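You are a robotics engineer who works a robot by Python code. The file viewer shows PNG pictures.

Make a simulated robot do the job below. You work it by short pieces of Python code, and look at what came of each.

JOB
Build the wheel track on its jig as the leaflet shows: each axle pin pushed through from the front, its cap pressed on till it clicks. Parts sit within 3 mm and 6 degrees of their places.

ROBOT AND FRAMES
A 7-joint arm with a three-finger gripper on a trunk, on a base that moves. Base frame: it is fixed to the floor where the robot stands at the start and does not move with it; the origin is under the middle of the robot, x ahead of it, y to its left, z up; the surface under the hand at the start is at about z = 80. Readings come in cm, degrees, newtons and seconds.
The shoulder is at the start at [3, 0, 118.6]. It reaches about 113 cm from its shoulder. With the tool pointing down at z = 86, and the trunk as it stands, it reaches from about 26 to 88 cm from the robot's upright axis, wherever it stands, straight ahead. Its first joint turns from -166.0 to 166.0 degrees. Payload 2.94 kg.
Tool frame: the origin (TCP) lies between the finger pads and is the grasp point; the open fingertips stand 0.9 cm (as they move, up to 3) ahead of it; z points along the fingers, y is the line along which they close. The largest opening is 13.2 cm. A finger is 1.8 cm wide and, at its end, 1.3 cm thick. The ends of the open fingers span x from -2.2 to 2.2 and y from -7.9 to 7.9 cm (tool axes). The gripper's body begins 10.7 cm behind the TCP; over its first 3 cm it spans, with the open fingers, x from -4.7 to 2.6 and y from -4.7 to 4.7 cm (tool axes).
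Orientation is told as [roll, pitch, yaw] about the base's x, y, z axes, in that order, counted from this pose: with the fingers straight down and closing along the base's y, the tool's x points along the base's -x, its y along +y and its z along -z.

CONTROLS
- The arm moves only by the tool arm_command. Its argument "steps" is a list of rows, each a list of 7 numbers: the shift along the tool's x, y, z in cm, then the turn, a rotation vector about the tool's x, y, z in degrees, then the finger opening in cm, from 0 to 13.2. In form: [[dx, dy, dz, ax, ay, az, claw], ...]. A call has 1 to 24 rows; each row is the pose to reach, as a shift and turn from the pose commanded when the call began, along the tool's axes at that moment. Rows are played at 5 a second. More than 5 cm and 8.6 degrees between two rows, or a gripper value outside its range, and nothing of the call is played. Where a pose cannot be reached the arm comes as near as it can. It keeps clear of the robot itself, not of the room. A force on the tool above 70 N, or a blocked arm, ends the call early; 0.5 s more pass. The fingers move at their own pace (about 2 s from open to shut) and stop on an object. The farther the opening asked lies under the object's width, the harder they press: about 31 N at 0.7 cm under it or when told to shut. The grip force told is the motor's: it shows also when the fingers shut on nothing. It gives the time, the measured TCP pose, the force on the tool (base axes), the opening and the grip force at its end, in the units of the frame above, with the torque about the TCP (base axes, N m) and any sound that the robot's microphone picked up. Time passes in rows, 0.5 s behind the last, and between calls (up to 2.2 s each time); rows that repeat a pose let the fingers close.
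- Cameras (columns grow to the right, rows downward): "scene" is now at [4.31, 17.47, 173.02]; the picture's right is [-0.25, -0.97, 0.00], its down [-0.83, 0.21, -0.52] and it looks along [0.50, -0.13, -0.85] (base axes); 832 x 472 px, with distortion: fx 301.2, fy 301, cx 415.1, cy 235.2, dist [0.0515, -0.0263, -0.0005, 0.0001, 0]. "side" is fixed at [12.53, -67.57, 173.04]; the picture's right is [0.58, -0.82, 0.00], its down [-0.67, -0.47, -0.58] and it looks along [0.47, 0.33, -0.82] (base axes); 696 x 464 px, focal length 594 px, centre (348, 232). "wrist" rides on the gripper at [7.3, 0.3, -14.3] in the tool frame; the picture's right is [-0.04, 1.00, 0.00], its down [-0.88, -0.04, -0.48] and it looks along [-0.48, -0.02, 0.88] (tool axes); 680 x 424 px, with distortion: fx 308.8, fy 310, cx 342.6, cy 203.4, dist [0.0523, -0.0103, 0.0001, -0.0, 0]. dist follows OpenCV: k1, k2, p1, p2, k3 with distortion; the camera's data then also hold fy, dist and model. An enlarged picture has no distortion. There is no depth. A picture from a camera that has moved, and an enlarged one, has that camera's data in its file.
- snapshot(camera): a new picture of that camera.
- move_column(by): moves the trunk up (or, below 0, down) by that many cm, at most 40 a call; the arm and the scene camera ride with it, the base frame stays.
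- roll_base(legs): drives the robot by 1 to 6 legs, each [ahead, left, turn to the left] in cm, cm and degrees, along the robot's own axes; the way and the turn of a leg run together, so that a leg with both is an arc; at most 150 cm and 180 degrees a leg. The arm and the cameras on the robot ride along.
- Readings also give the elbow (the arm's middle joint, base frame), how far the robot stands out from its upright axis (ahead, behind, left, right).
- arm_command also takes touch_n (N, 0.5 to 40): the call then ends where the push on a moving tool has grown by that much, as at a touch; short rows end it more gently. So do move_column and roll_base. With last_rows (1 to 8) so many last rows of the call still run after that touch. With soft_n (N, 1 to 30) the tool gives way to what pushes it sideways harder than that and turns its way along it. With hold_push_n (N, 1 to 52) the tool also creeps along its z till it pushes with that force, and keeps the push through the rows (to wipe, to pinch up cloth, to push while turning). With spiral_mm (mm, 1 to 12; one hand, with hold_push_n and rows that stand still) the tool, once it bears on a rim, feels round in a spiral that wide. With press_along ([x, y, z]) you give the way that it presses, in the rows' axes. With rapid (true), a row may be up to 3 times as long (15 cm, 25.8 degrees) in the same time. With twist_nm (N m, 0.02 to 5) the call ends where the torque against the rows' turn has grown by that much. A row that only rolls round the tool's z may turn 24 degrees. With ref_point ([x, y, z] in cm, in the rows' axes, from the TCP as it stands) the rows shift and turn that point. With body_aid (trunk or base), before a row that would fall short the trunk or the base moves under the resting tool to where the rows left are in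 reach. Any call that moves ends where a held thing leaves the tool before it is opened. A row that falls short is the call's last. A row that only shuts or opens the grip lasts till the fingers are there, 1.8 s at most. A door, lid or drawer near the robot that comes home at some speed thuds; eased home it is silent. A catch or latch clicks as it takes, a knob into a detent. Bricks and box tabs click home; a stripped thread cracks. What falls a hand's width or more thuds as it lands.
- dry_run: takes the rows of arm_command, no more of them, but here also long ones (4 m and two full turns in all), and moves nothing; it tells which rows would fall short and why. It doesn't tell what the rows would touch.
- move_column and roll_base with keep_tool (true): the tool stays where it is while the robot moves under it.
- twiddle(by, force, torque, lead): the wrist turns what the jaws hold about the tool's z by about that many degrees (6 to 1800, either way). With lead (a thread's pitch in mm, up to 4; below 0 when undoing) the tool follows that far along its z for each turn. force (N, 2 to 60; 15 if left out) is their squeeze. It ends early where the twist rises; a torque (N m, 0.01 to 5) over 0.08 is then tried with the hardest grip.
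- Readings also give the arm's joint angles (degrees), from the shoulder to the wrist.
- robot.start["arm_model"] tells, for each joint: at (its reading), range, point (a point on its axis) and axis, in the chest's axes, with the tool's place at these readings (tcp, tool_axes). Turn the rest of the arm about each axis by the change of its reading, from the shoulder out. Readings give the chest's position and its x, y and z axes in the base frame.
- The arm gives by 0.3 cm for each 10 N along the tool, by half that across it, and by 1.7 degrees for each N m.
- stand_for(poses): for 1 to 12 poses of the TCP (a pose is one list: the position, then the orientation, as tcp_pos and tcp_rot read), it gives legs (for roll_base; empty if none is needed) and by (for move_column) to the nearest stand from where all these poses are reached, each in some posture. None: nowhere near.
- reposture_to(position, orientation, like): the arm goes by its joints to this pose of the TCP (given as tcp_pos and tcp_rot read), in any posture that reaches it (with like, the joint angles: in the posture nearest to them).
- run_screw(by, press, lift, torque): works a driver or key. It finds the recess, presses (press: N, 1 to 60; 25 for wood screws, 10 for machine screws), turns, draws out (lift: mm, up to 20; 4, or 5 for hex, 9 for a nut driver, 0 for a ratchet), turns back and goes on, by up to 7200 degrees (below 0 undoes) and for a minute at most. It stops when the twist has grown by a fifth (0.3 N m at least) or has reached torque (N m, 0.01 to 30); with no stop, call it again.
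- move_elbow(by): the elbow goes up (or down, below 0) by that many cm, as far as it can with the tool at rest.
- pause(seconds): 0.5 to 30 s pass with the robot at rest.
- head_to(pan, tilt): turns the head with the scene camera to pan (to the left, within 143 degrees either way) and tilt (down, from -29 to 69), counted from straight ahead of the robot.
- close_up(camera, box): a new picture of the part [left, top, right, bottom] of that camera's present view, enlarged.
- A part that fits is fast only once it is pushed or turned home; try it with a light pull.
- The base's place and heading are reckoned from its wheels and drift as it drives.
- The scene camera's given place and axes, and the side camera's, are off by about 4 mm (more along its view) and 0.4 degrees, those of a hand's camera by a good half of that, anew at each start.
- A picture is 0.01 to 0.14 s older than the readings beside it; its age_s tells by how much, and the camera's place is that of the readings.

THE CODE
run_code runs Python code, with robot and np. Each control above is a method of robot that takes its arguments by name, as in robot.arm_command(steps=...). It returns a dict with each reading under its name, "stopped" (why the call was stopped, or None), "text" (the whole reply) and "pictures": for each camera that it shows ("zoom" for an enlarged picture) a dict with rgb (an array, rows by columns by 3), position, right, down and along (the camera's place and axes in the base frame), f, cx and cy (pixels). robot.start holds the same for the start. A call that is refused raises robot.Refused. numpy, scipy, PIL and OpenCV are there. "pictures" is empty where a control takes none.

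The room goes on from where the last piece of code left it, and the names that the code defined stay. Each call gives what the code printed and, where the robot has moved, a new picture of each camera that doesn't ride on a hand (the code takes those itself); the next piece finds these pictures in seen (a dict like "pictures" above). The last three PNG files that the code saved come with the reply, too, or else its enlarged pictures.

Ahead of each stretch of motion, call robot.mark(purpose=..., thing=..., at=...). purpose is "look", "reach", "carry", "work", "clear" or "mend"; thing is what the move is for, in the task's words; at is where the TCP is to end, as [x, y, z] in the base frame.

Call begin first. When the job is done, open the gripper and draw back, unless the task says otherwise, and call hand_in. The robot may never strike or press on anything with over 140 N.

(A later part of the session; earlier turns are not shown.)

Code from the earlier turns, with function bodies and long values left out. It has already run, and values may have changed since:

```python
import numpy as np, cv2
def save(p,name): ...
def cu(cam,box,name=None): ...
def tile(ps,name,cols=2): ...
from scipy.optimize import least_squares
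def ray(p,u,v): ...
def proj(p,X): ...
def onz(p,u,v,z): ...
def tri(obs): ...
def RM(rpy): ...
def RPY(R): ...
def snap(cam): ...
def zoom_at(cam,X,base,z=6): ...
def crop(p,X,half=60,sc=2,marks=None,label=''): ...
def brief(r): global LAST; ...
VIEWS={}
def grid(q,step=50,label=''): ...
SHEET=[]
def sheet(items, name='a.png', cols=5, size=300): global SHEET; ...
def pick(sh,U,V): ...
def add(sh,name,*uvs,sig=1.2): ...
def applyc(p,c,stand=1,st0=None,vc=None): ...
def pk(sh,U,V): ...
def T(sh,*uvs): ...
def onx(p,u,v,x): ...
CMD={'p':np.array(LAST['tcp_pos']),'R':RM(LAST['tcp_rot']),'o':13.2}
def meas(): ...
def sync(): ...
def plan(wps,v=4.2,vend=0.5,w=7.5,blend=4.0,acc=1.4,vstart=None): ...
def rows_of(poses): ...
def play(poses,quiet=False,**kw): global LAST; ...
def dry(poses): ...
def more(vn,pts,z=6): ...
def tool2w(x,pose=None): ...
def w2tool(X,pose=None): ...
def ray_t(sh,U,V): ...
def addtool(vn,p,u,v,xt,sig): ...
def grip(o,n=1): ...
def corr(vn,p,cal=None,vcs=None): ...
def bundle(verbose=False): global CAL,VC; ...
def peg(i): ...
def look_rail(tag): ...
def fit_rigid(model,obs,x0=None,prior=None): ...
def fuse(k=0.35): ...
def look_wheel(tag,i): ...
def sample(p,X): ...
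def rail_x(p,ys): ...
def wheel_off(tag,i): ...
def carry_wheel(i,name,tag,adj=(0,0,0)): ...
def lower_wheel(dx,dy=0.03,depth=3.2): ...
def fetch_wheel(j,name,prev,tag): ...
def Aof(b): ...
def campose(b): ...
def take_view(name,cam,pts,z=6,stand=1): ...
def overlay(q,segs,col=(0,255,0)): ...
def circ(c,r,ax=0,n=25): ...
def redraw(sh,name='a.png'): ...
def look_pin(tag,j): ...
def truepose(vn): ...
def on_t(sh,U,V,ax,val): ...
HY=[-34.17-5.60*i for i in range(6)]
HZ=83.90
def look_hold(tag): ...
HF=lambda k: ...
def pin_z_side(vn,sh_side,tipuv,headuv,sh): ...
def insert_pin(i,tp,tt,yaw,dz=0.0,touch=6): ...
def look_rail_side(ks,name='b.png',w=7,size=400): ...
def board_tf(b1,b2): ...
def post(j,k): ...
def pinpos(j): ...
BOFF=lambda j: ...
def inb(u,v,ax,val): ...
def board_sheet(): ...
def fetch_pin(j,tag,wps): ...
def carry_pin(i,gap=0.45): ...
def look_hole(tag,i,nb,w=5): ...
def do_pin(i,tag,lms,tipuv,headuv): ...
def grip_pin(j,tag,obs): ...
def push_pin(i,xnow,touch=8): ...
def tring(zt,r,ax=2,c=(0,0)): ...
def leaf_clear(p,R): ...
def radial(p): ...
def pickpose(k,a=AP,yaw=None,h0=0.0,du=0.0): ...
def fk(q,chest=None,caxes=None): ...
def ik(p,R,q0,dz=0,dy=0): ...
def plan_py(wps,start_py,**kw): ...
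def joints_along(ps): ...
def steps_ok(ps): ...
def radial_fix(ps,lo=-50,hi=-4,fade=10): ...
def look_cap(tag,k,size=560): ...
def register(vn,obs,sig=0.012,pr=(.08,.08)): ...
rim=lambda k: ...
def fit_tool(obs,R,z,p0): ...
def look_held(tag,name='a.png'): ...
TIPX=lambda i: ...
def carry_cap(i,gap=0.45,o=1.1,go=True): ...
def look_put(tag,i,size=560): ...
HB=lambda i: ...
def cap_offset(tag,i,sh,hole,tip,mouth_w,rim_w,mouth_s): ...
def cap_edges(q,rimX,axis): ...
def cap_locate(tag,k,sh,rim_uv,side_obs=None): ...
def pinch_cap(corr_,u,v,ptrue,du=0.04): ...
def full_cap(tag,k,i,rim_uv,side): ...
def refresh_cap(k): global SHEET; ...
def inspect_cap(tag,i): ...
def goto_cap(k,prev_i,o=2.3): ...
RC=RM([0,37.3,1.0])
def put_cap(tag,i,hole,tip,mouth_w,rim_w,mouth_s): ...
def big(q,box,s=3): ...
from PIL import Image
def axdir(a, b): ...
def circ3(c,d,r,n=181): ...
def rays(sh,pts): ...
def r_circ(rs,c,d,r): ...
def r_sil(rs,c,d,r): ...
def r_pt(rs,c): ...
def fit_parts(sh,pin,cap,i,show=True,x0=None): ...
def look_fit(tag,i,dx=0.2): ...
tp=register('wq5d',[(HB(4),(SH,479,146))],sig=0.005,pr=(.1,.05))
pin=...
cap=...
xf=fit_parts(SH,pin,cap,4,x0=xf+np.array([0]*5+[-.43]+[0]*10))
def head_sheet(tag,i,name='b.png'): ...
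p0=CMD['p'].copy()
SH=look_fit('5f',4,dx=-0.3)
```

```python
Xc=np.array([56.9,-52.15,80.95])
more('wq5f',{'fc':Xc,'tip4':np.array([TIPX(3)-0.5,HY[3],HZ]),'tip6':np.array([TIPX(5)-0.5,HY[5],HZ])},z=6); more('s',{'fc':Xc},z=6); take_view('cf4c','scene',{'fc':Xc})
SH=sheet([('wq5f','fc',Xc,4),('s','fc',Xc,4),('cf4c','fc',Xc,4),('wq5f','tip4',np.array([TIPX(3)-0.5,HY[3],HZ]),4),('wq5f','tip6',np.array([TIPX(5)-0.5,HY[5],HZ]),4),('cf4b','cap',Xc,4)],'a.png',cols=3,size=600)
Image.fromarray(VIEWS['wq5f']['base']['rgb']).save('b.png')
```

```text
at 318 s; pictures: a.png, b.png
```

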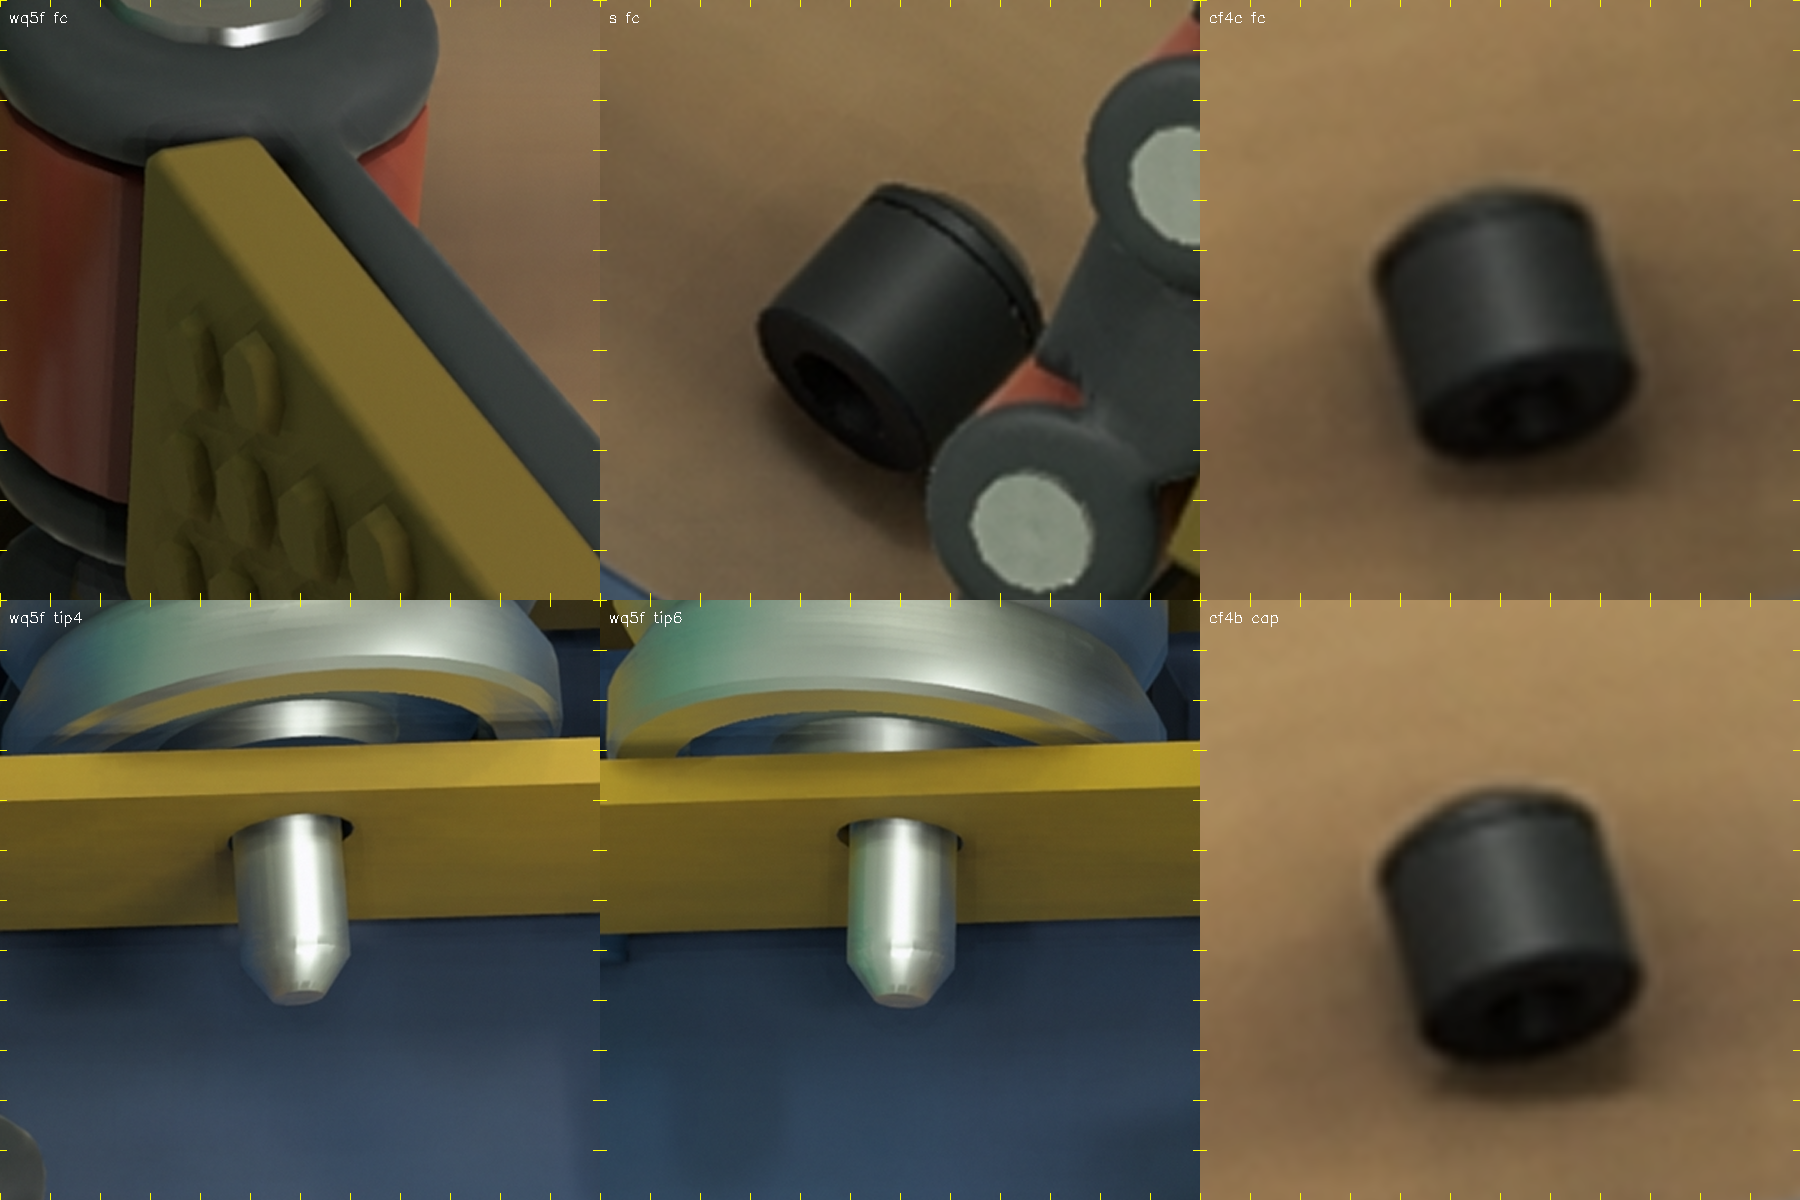

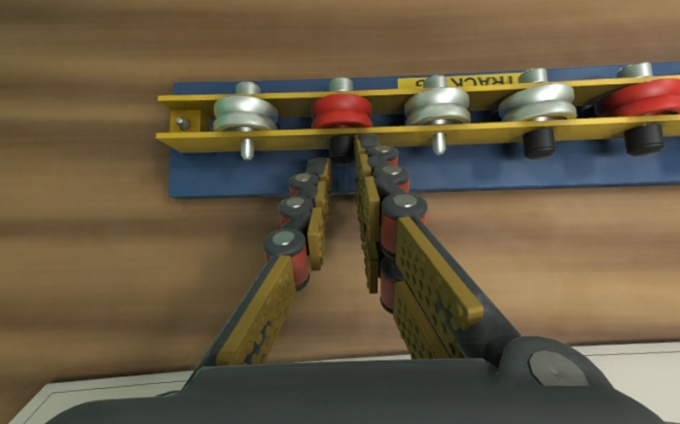

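```python
def fit_cap(sh,cap,x0,zfix=None,pitch_sig=0.5,show=True,name='a.png'):
    cap={k:rays(sh,v) for k,v in cap.items()}
    def res(x):
        m,e=x[:3],axdir(*x[3:5]); rc=0.74
        r=r_sil(cap.get('sil',[]),m,e,rc)+r_circ(cap.get('mouth',[]),m,e,rc-0.005)+r_circ(cap.get('bore',[]),m,e,.37)+r_pt(cap.get('c',[]),m)+r_circ(cap.get('groove',[]),m+e*1.06,e,rc)
        return list(np.array(r)/0.01)+[x[3]/pitch_sig]+([(x[2]-zfix[0])/zfix[1]] if zfix else [0])
    s=least_squares(res,np.array(x0,float),x_scale=[.1]*3+[3,3],jac='3-point'); x=s.x; m,e=x[:3],axdir(*x[3:5])
    cov=np.linalg.inv(s.jac.T@s.jac)
    print('mouth',m.round(3).tolist(),'pitch,yaw',x[3:],'rms',np.sqrt(np.mean(s.fun[:-2]**2)).round(2),'sd',np.sqrt(np.diag(cov)).round(3).tolist())
    if show:
        for q in sh[:-1]: overlay(q,[circ3(m,e,.74),circ3(m,e,.37),circ3(m+e*1.06,e,.74)])
        redraw(sh,name)
    return x
cap={'sil':[(775,297),(860,203),(945,437),(1020,365),(1380,300),(1412,405),(1600,235),(1630,345)],'mouth':[(757,328),(775,372),(830,435),(895,469),(790,310),(860,350),(1450,457),(1520,456),(1600,425),(1637,380)],'bore':[(795,365),(810,350),(882,425),(865,436)],'groove':[(900,200),(960,245),(1010,300)]}
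xc4=fit_cap(SH,cap,[56.25,-52.0,80.95,0,-8])
```

```text
mouth [56.222, -52.118, 80.72] pitch,yaw [ 1.4  -8.51] rms 1.6 sd [0.005, 0.004, 0.009, 0.307, 0.341]
at 318 s; pictures: a.png
```

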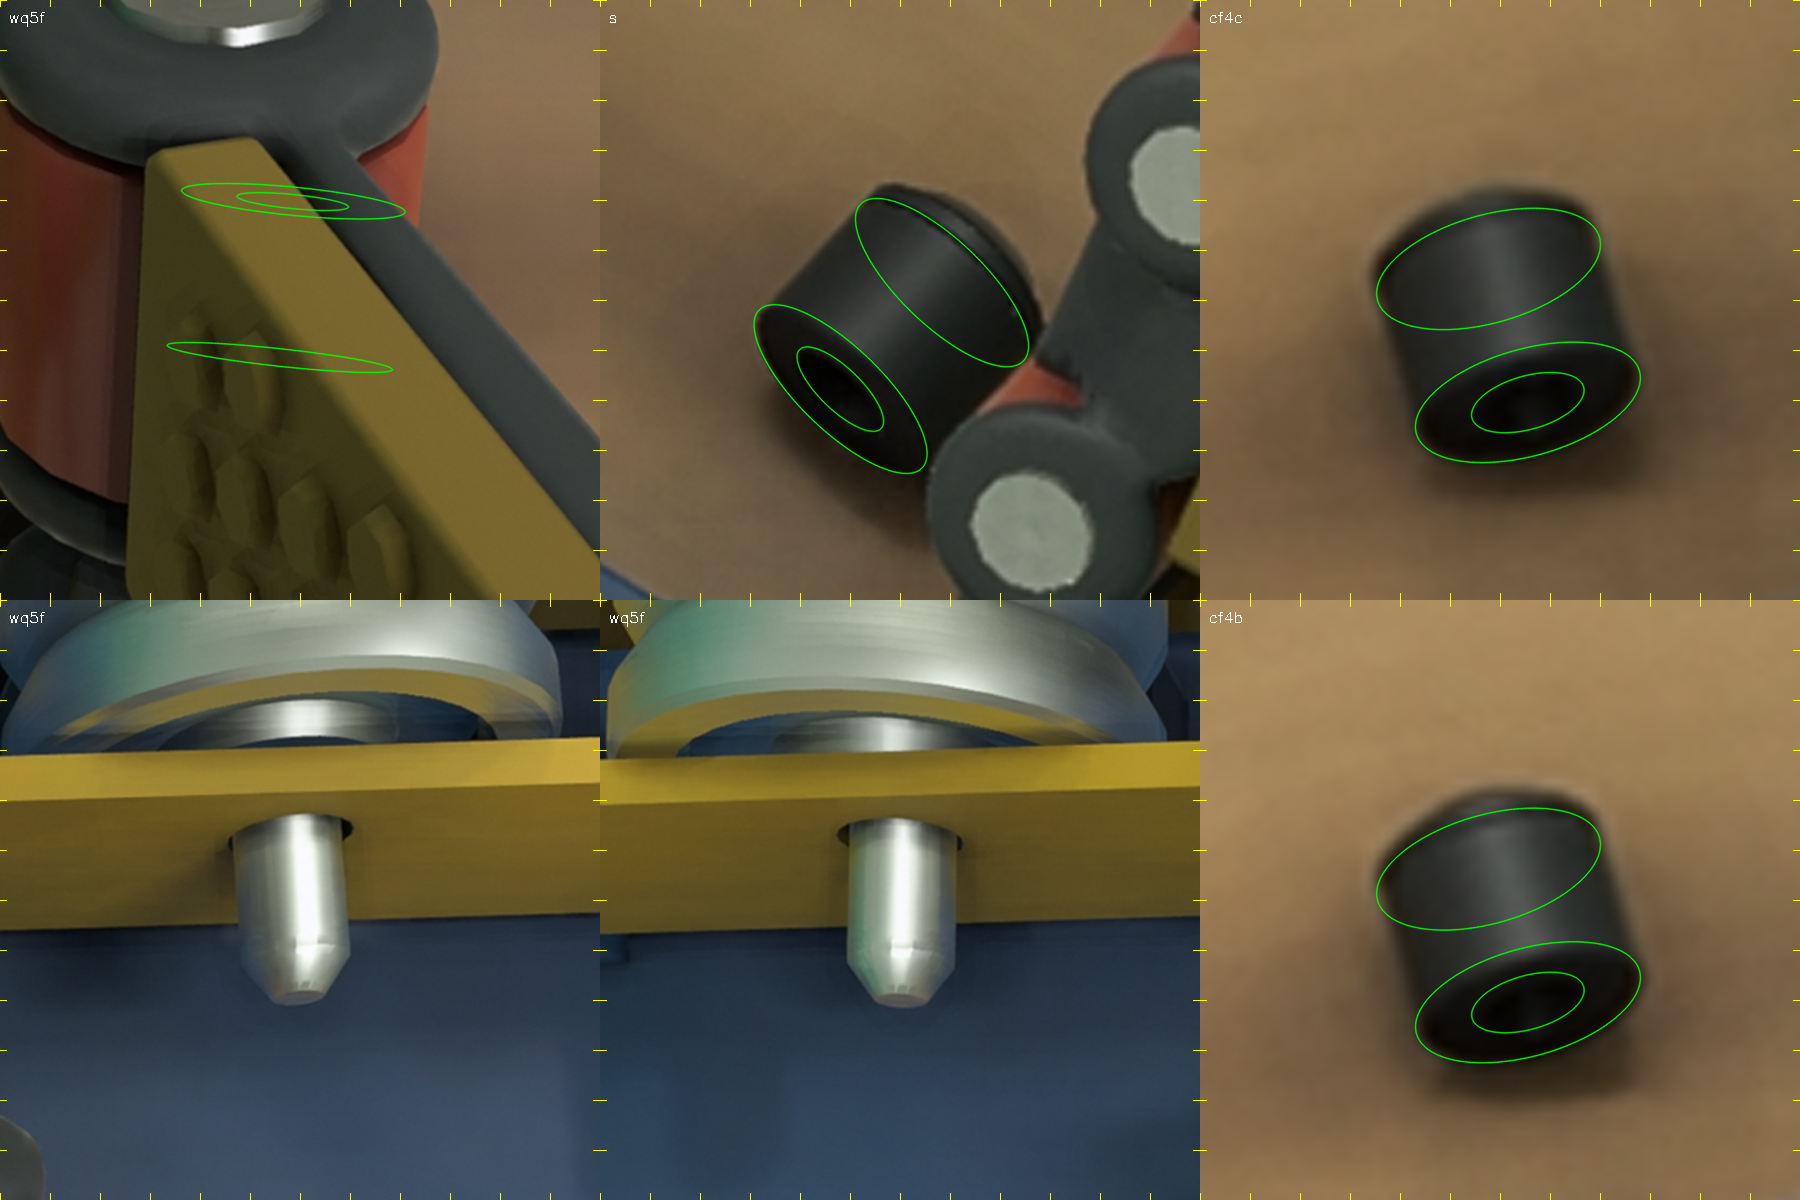

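```python
MOUTH4=np.array([1.97,0,2.94]); R4p=RM([0,10,-8.5]); R4=RM([0,10,0.0])
p0=CMD['p'].copy(); o=2.5
pp=np.array([56.15,-52.13,80.94])-R4p@MOUTH4+[0.03,-0.05,0.55]
robot.mark(purpose='clear',thing='cap',at=list(p0+[0.8,0,1.2])); play([(p0,RC,o)],quiet=True)
wps=[(p0+[0.8,0,1.0],RC,o),(p0+[2.2,1.2,2.0],RM([0,27,-2]),o),(pp+[0,0,2.6],R4p,o),(pp,R4p,o)]
ps=plan(wps,v=2.6,w=6.5,vend=0.35,acc=0.7,vstart=0.5,blend=1.5)
cn=[np.array([-2.2,1.5,2.95]),np.array([2.2,1.5,2.95])]
for p,R,_ in ps: print(p,RPY(R),[tuple(map(float,(p+R@c).round(1))) for c in cn], round(leaf_clear(p,R),1))
print(steps_ok(ps)); dry(ps)
robot.mark(purpose='mend',thing='cap',at=list(pp-[0,0,0.5]))
r=play(ps)
Xc=np.array([56.8,-52.2,80.95])
def look4(tag,X=Xc):
    V=take_view('w'+tag,'wrist',{'fc':X,'t4':np.array([TIPX(3)-0.3,HY[3],HZ]),'t6':np.array([TIPX(5)-0.3,HY[5],HZ]),'c5':HB(4)+[.7,0,0]},z=6); more('s',{'fc':X},z=6)
    print('cam pose',V['pos'],RPY(V['R']))
    sheet([('w'+tag,'t4',np.array([TIPX(3)-0.3,HY[3],HZ]),3.6),('w'+tag,'t6',np.array([TIPX(5)-0.3,HY[5],HZ]),3.6),('w'+tag,'c5',HB(4)+[.7,0,0],3.6)],'b.png',cols=3,size=600); global SB; SB=SHEET
    return sheet([('w'+tag,'fc',X,4.5),('s','fc',X,4.5)],'a.png',cols=2,size=900)
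SH=look4('p4')
```

```text
[ 55.3  -56.56  86.12] [-0.  37.3  1. ] [(55.2, -55.1, 82.4), (51.7, -55.1, 85.1)] 3.2
[ 55.92 -56.44  86.81] [-0.03 36.25  0.68] [(55.9, -54.9, 83.1), (52.4, -55.0, 85.7)] 3.6
[ 56.54 -55.91  87.27] [-0.08 31.73 -0.66] [(56.9, -54.4, 83.6), (53.1, -54.4, 85.9)] 5.2
[ 57.29 -55.1   87.59] [-0.11 25.54 -2.63] [(58.1, -53.6, 84.0), (54.1, -53.5, 85.9)] 5.9
[ 57.81 -54.11  87.25] [-0.25 19.46 -4.97] [(59.0, -52.7, 83.7), (54.9, -52.4, 85.2)] 6.3
[ 58.26 -53.22  86.9 ] [-0.18 14.06 -6.99] [(59.9, -51.9, 83.5), (55.6, -51.4, 84.6)] 6.7
[ 58.55 -52.65  86.32] [-0.04 10.67 -8.25] [(60.4, -51.4, 83.0), (56.1, -50.8, 83.8)] 6.7
[ 58.6  -52.54  85.23] [ 0.  10.  -8.5] [(60.5, -51.3, 81.9), (56.2, -50.7, 82.7)] 6.2
[ 58.6  -52.54  84.39] [ 0.  10.  -8.5] [(60.5, -51.3, 81.1), (56.2, -50.7, 81.9)] 5.8
[ 58.6  -52.54  84.04] [ 0.  10.  -8.5] [(60.5, -51.3, 80.8), (56.2, -50.7, 81.5)] 5.6
(np.float64(1.17), np.float64(6.5))
10 every row is in reach
t 321.1 pos [58.52, -52.44, 84.02] rot [0.3, 10.0, -8.8] F [0.1, 0.3, 0.8] T [0.01, 0.02, -0.01] op 2.48 gf 0.1 | None ["joints allow a turn about the tool's z of: [180.0, -150.0]"]
   n 10 err [-0.08  0.1  -0.02] [ 0.29 -0.04 -0.35] J [27.3, 39.4, 31.8, 67.9, -3.7, 50.2, -15.9]
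cam pose [ 58.6  -52.45  83.89] [ 0.18 10.08 -8.76]
at 321 s; pictures: scene, side, b.png, a.png
```

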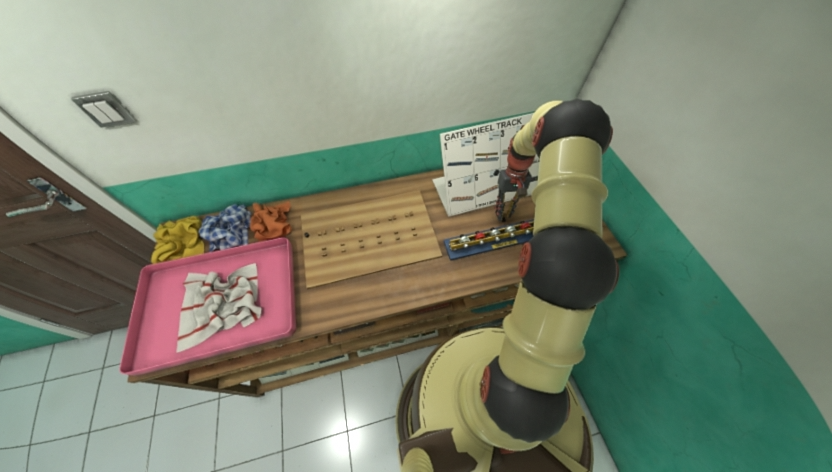

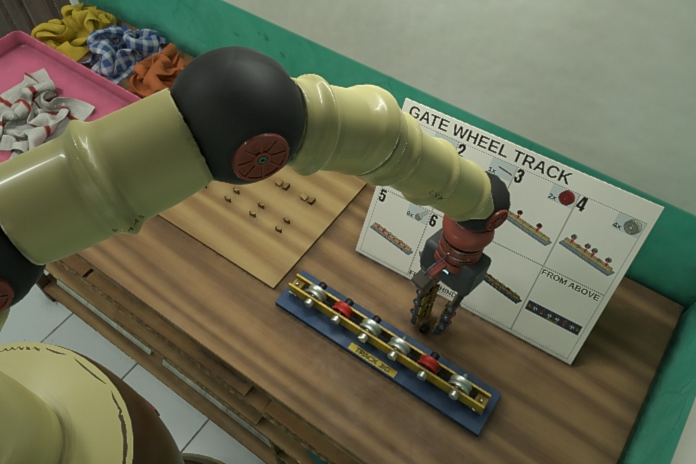

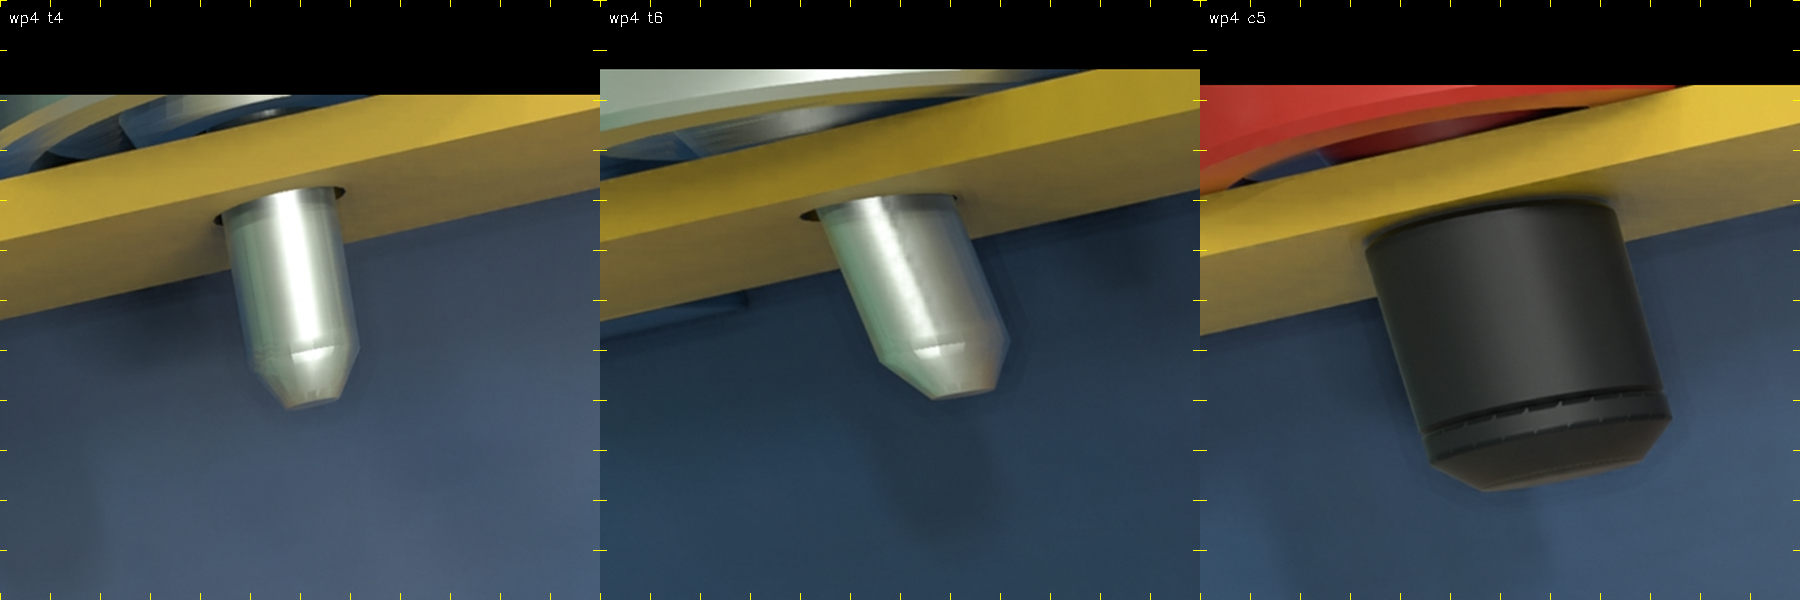

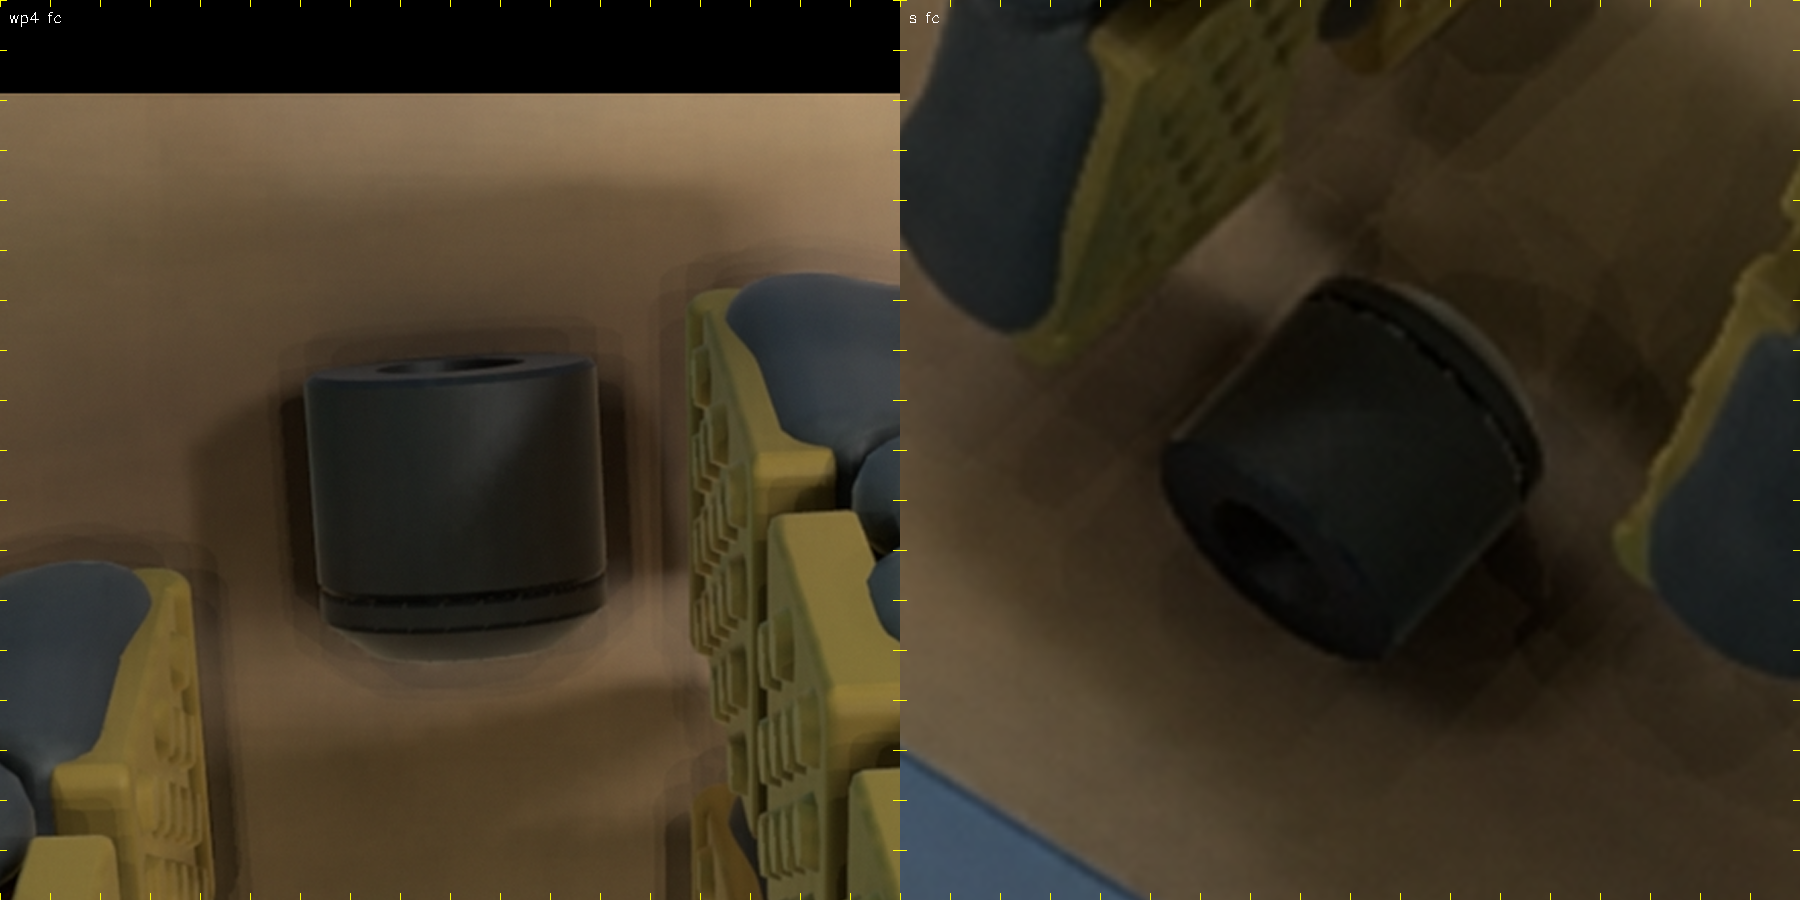

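```python
tp=register('wp4',[(HB(3),(SB,280,206)),(HB(5),(SB,880,207))],sig=0.005,pr=(.1,.07)); print(tp[0],RPY(tp[1]),tp[0]-CMD['p'])
cap={'sil':[(306,400),(319,580),(597,380),(605,560),(1190,420),(1295,307),(1410,622),(1510,518)],'c':[(451,367)],'mouth':[(450,387),(1160,465),(1195,543),(1270,618),(1355,660)],'bore':[(1212,517),(1230,499),(1315,588)],'groove':[(380,600),(470,597),(560,588),(1345,298),(1440,360),(1500,425)]}
xc4=fit_cap(SH,cap,[56.2,-52.1,80.9,0,-8])
print('mouth in tool',w2tool(xc4[:3],tp))
# finger corners: rays onto the tip plane z_t=2.95
for nm,uv in (('single',(186,572)),('pair',(690,297))):
    o_,d_=ray(*pk(SH,*uv)); ot=w2tool(o_,tp); dt=tp[1].T@d_; print(nm,ot+dt*(2.85-ot[2])/dt[2])
print(T(SH,(186,575),(1615,545)),T(SH,(690,300),(1062,362)))
```

```text
reg [-0.13 -0.1   0.17 -0.02  0.01 -0.02] res [0. 0.]
[ 58.47 -52.55  84.07] [ 0.17 10.09 -8.77] [-0.14 -0.    0.02]
mouth [56.217, -52.114, 80.715] pitch,yaw [ 1.01 -8.75] rms 1.69 sd [0.007, 0.004, 0.019, 0.34, 0.351]
mouth in tool [1.67 0.07 3.7 ]
single [ 0.95 -1.28  2.85]
pair [2.22 1.24 2.85]
(array([ 56.88, -53.6 ,  81.41]), [0.02, 0.02]) (array([ 56.  , -50.91,  81.77]), [0.0, 0.0])
at 321 s; pictures: a.png
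```

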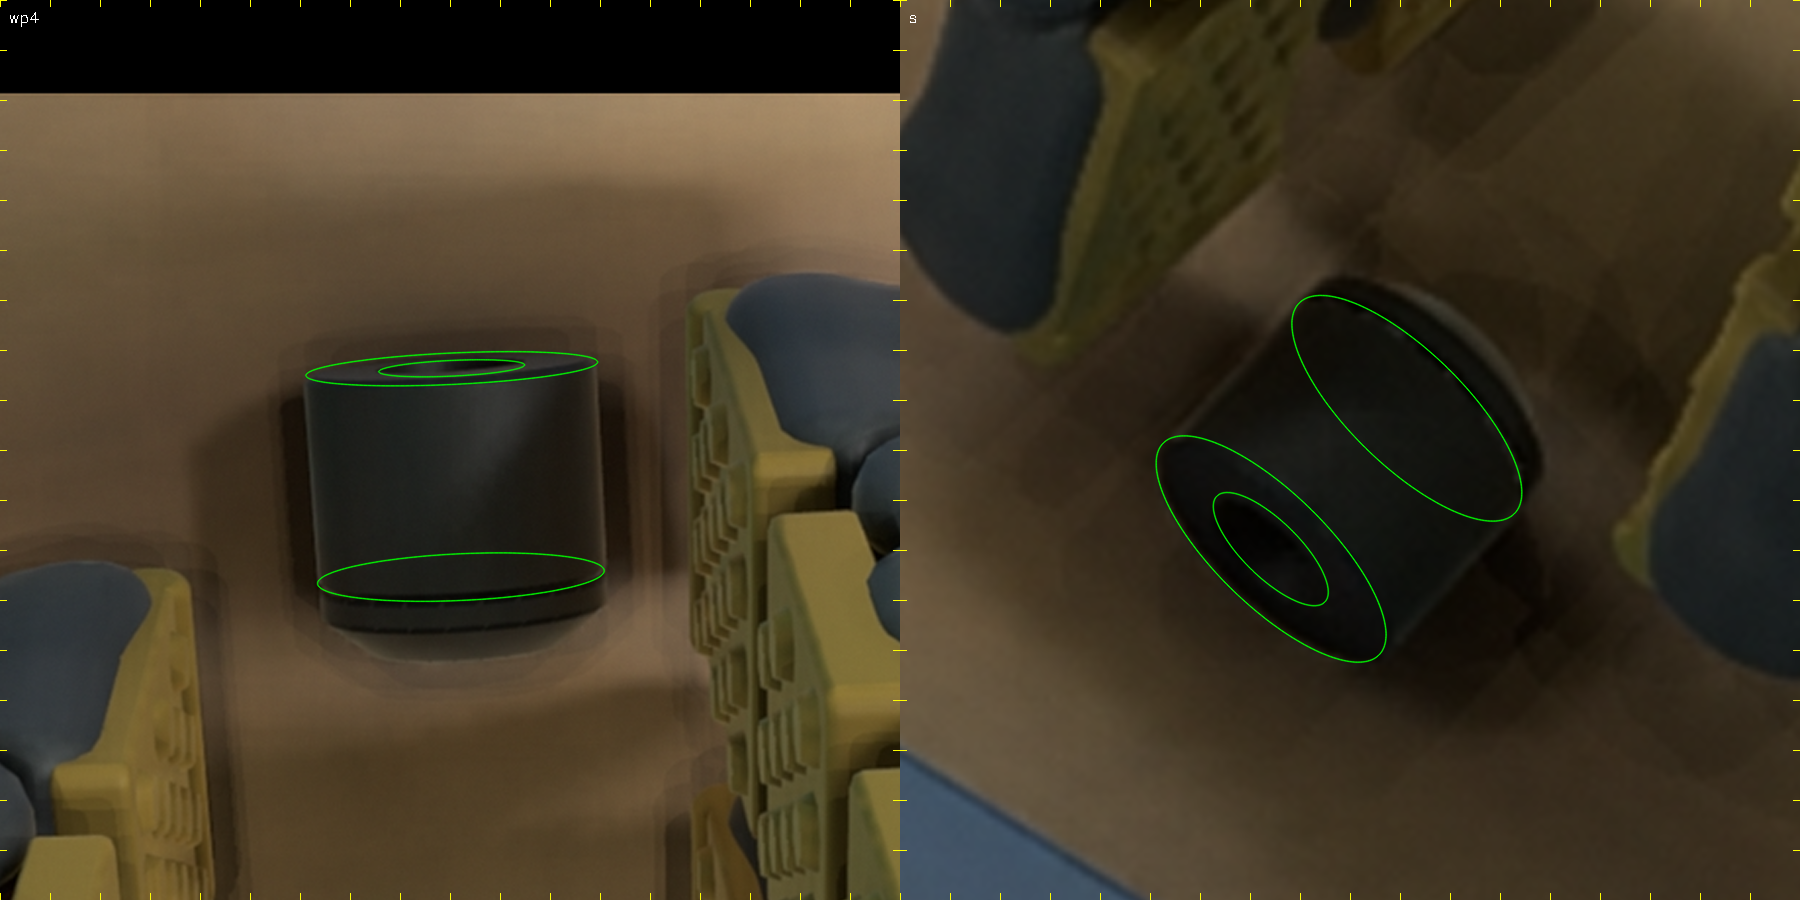

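```python
d=tp[1]@(w2tool(xc4[:3],tp)-MOUTH4); print(d)
p0=CMD['p'].copy(); d[2]+=0.05
r=play([(p0+[d[0],d[1],d[2]*f],R4p,2.5) for f in (0.45,0.8,1.0)],touch_n=4)
SH=look4('p4b')
```

```text
[ 0.18  0.05 -0.8 ]
t 322.0 pos [58.74, -52.41, 83.39] rot [0.3, 10.0, -8.8] F [0.0, -0.1, -0.9] T [-0.02, 0.0, 0.03] op 2.48 gf 0.1 | None ["joints allow a turn about the tool's z of: [180.0, -150.0]"]
   n 3 err [-0.04  0.08  0.1 ] [ 0.29 -0.04 -0.35] J [27.2, 40.1, 31.9, 67.5, -3.7, 49.9, -15.8]
cam pose [ 58.72 -52.33  83.36] [ 0.19 10.06 -8.79]
at 322 s; pictures: scene, side, b.png, a.png
```

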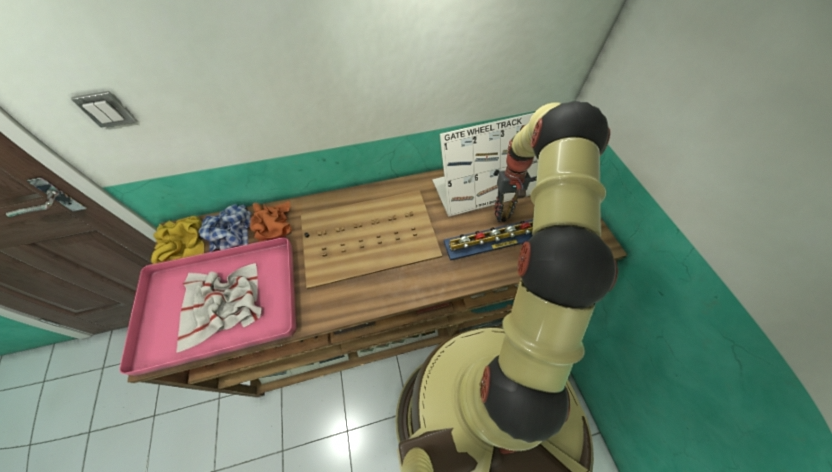

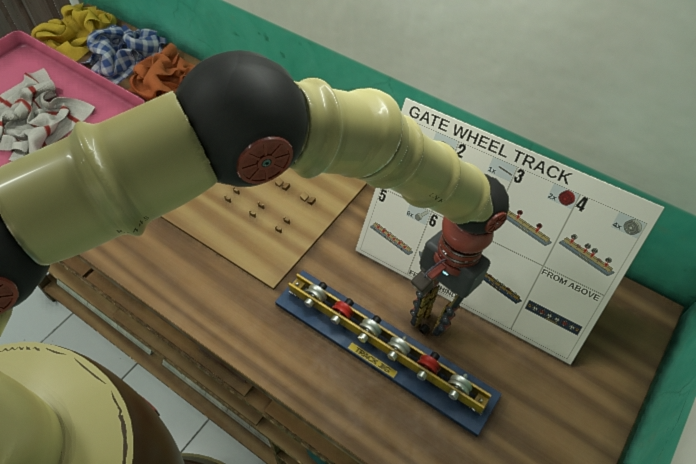

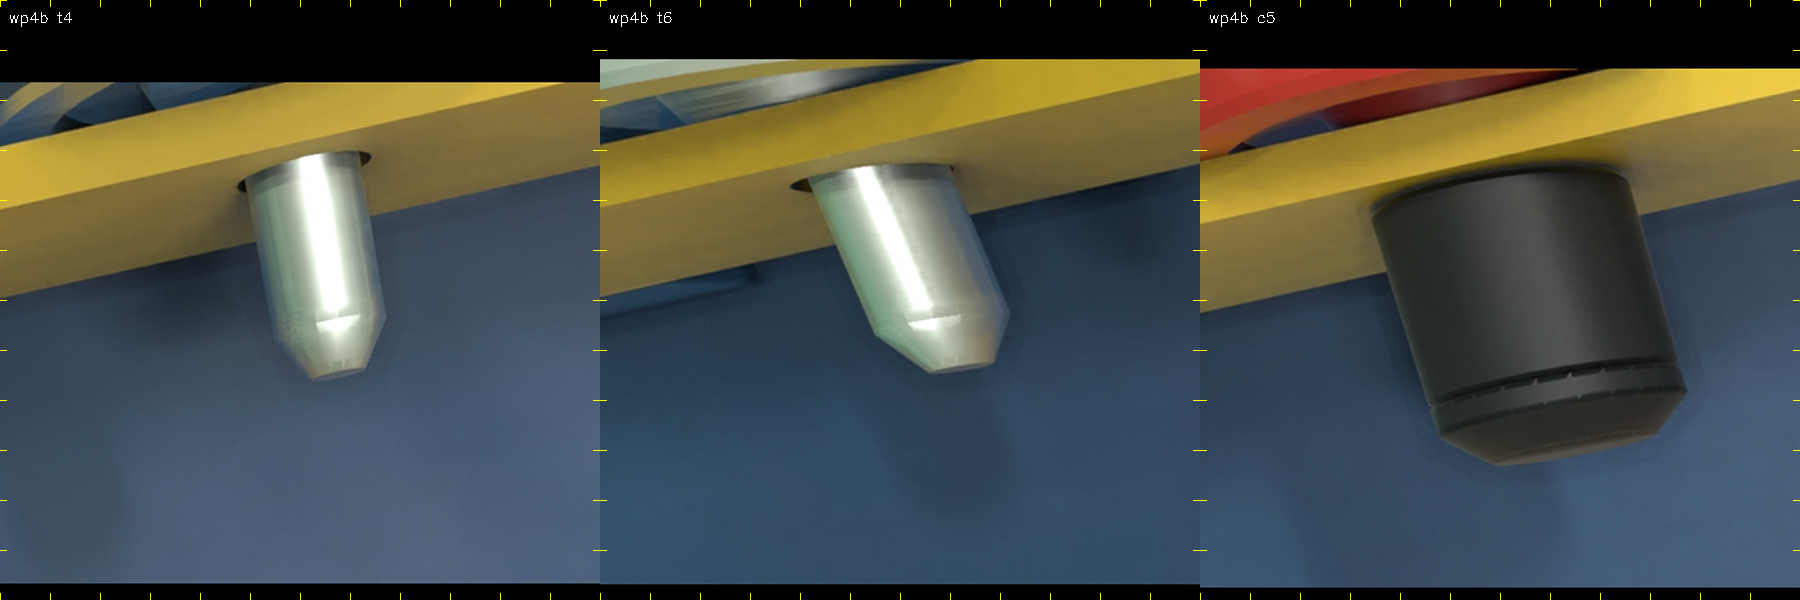

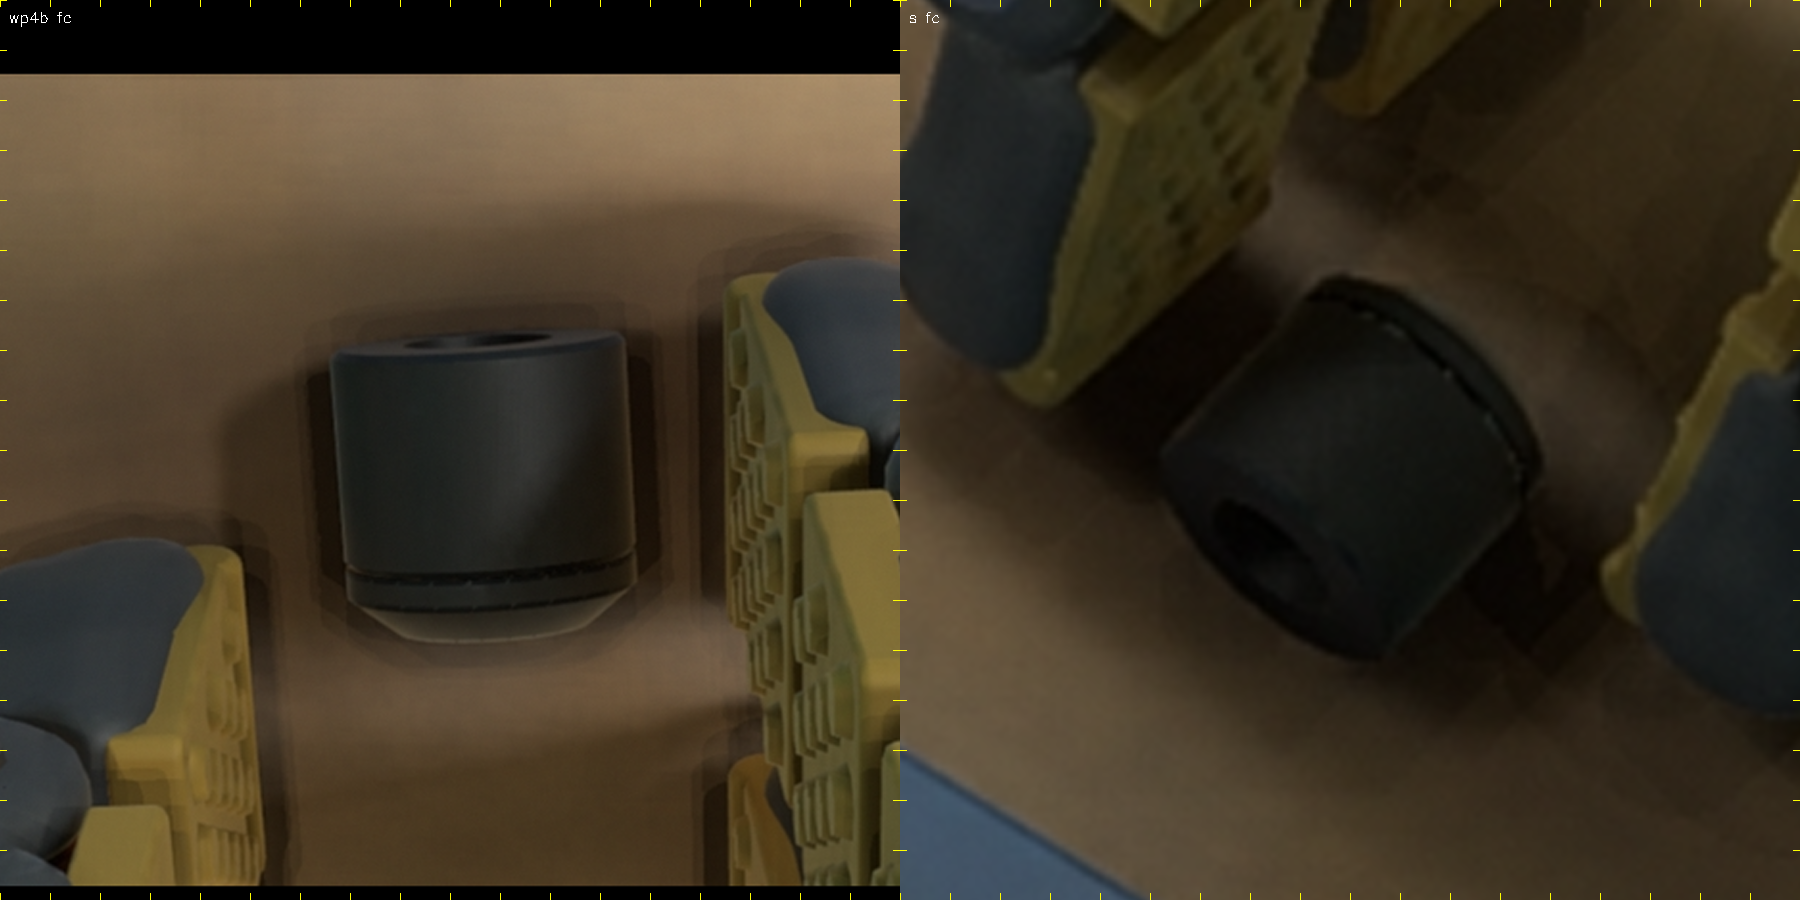

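```python
tp=register('wp4b',[(HB(3),(SB,304,173)),(HB(5),(SB,873,177))],sig=0.005,pr=(.1,.07)); print(tp[0],RPY(tp[1]),tp[0]-CMD['p'])
cap={'sil':[(331,380),(346,550),(626,360),(635,540),(1190,420),(1295,307),(1410,622),(1510,518)],'c':[(478,342)],'mouth':[(478,361),(1160,465),(1195,543),(1270,618),(1355,660)],'bore':[(1212,517),(1230,499),(1315,588)],'groove':[(410,578),(490,576),(590,565),(1345,298),(1440,360),(1500,425)]}
xc4=fit_cap(SH,cap,[56.2,-52.1,80.7,0,-8],show=False)
mt=w2tool(xc4[:3],tp); print('mouth in tool',mt)
d=tp[1]@(mt-MOUTH4); print(d)
d=np.clip(d,-0.12,0.12); d[2]=max(d[2],-0.08)
p0=CMD['p'].copy()
r=play([(p0+d,R4p,2.0),(p0+d,R4p,1.1),(p0+d,R4p,1.1),(p0+d,R4p,1.1)])
SH=look4('p4c')
```

```text
reg [-0.12 -0.15 -0.01  0.01 -0.    0.06] res [0. 0.]
[ 58.6  -52.48  83.35] [ 0.2  10.06 -8.73] [-0.18  0.01  0.06]
mouth [56.219, -52.112, 80.709] pitch,yaw [ 1.13 -8.57] rms 1.71 sd [0.006, 0.004, 0.011, 0.335, 0.352]
mouth in tool [ 1.91 -0.01  3.02]
[ 0.04 -0.01 -0.09]
t 324.1 pos [58.69, -52.48, 83.33] rot [0.2, 9.9, -8.8] F [-0.5, 1.0, -0.3] T [0.02, -0.03, -0.02] op 1.49 gf 14.7 | None ['mean force: [-0.03, -0.02, 0.09]', "joints allow a turn about the tool's z of: [180.0, -150.0]"]
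   n 4 err [-0.13  0.03  0.12] [ 0.18 -0.13 -0.33] J [27.2, 40.2, 31.9, 67.4, -3.8, 49.8, -15.7]
cam pose [ 58.84 -52.41  83.24] [ 0.17  9.98 -8.63]
at 324 s; pictures: scene, side, b.png, a.png
```

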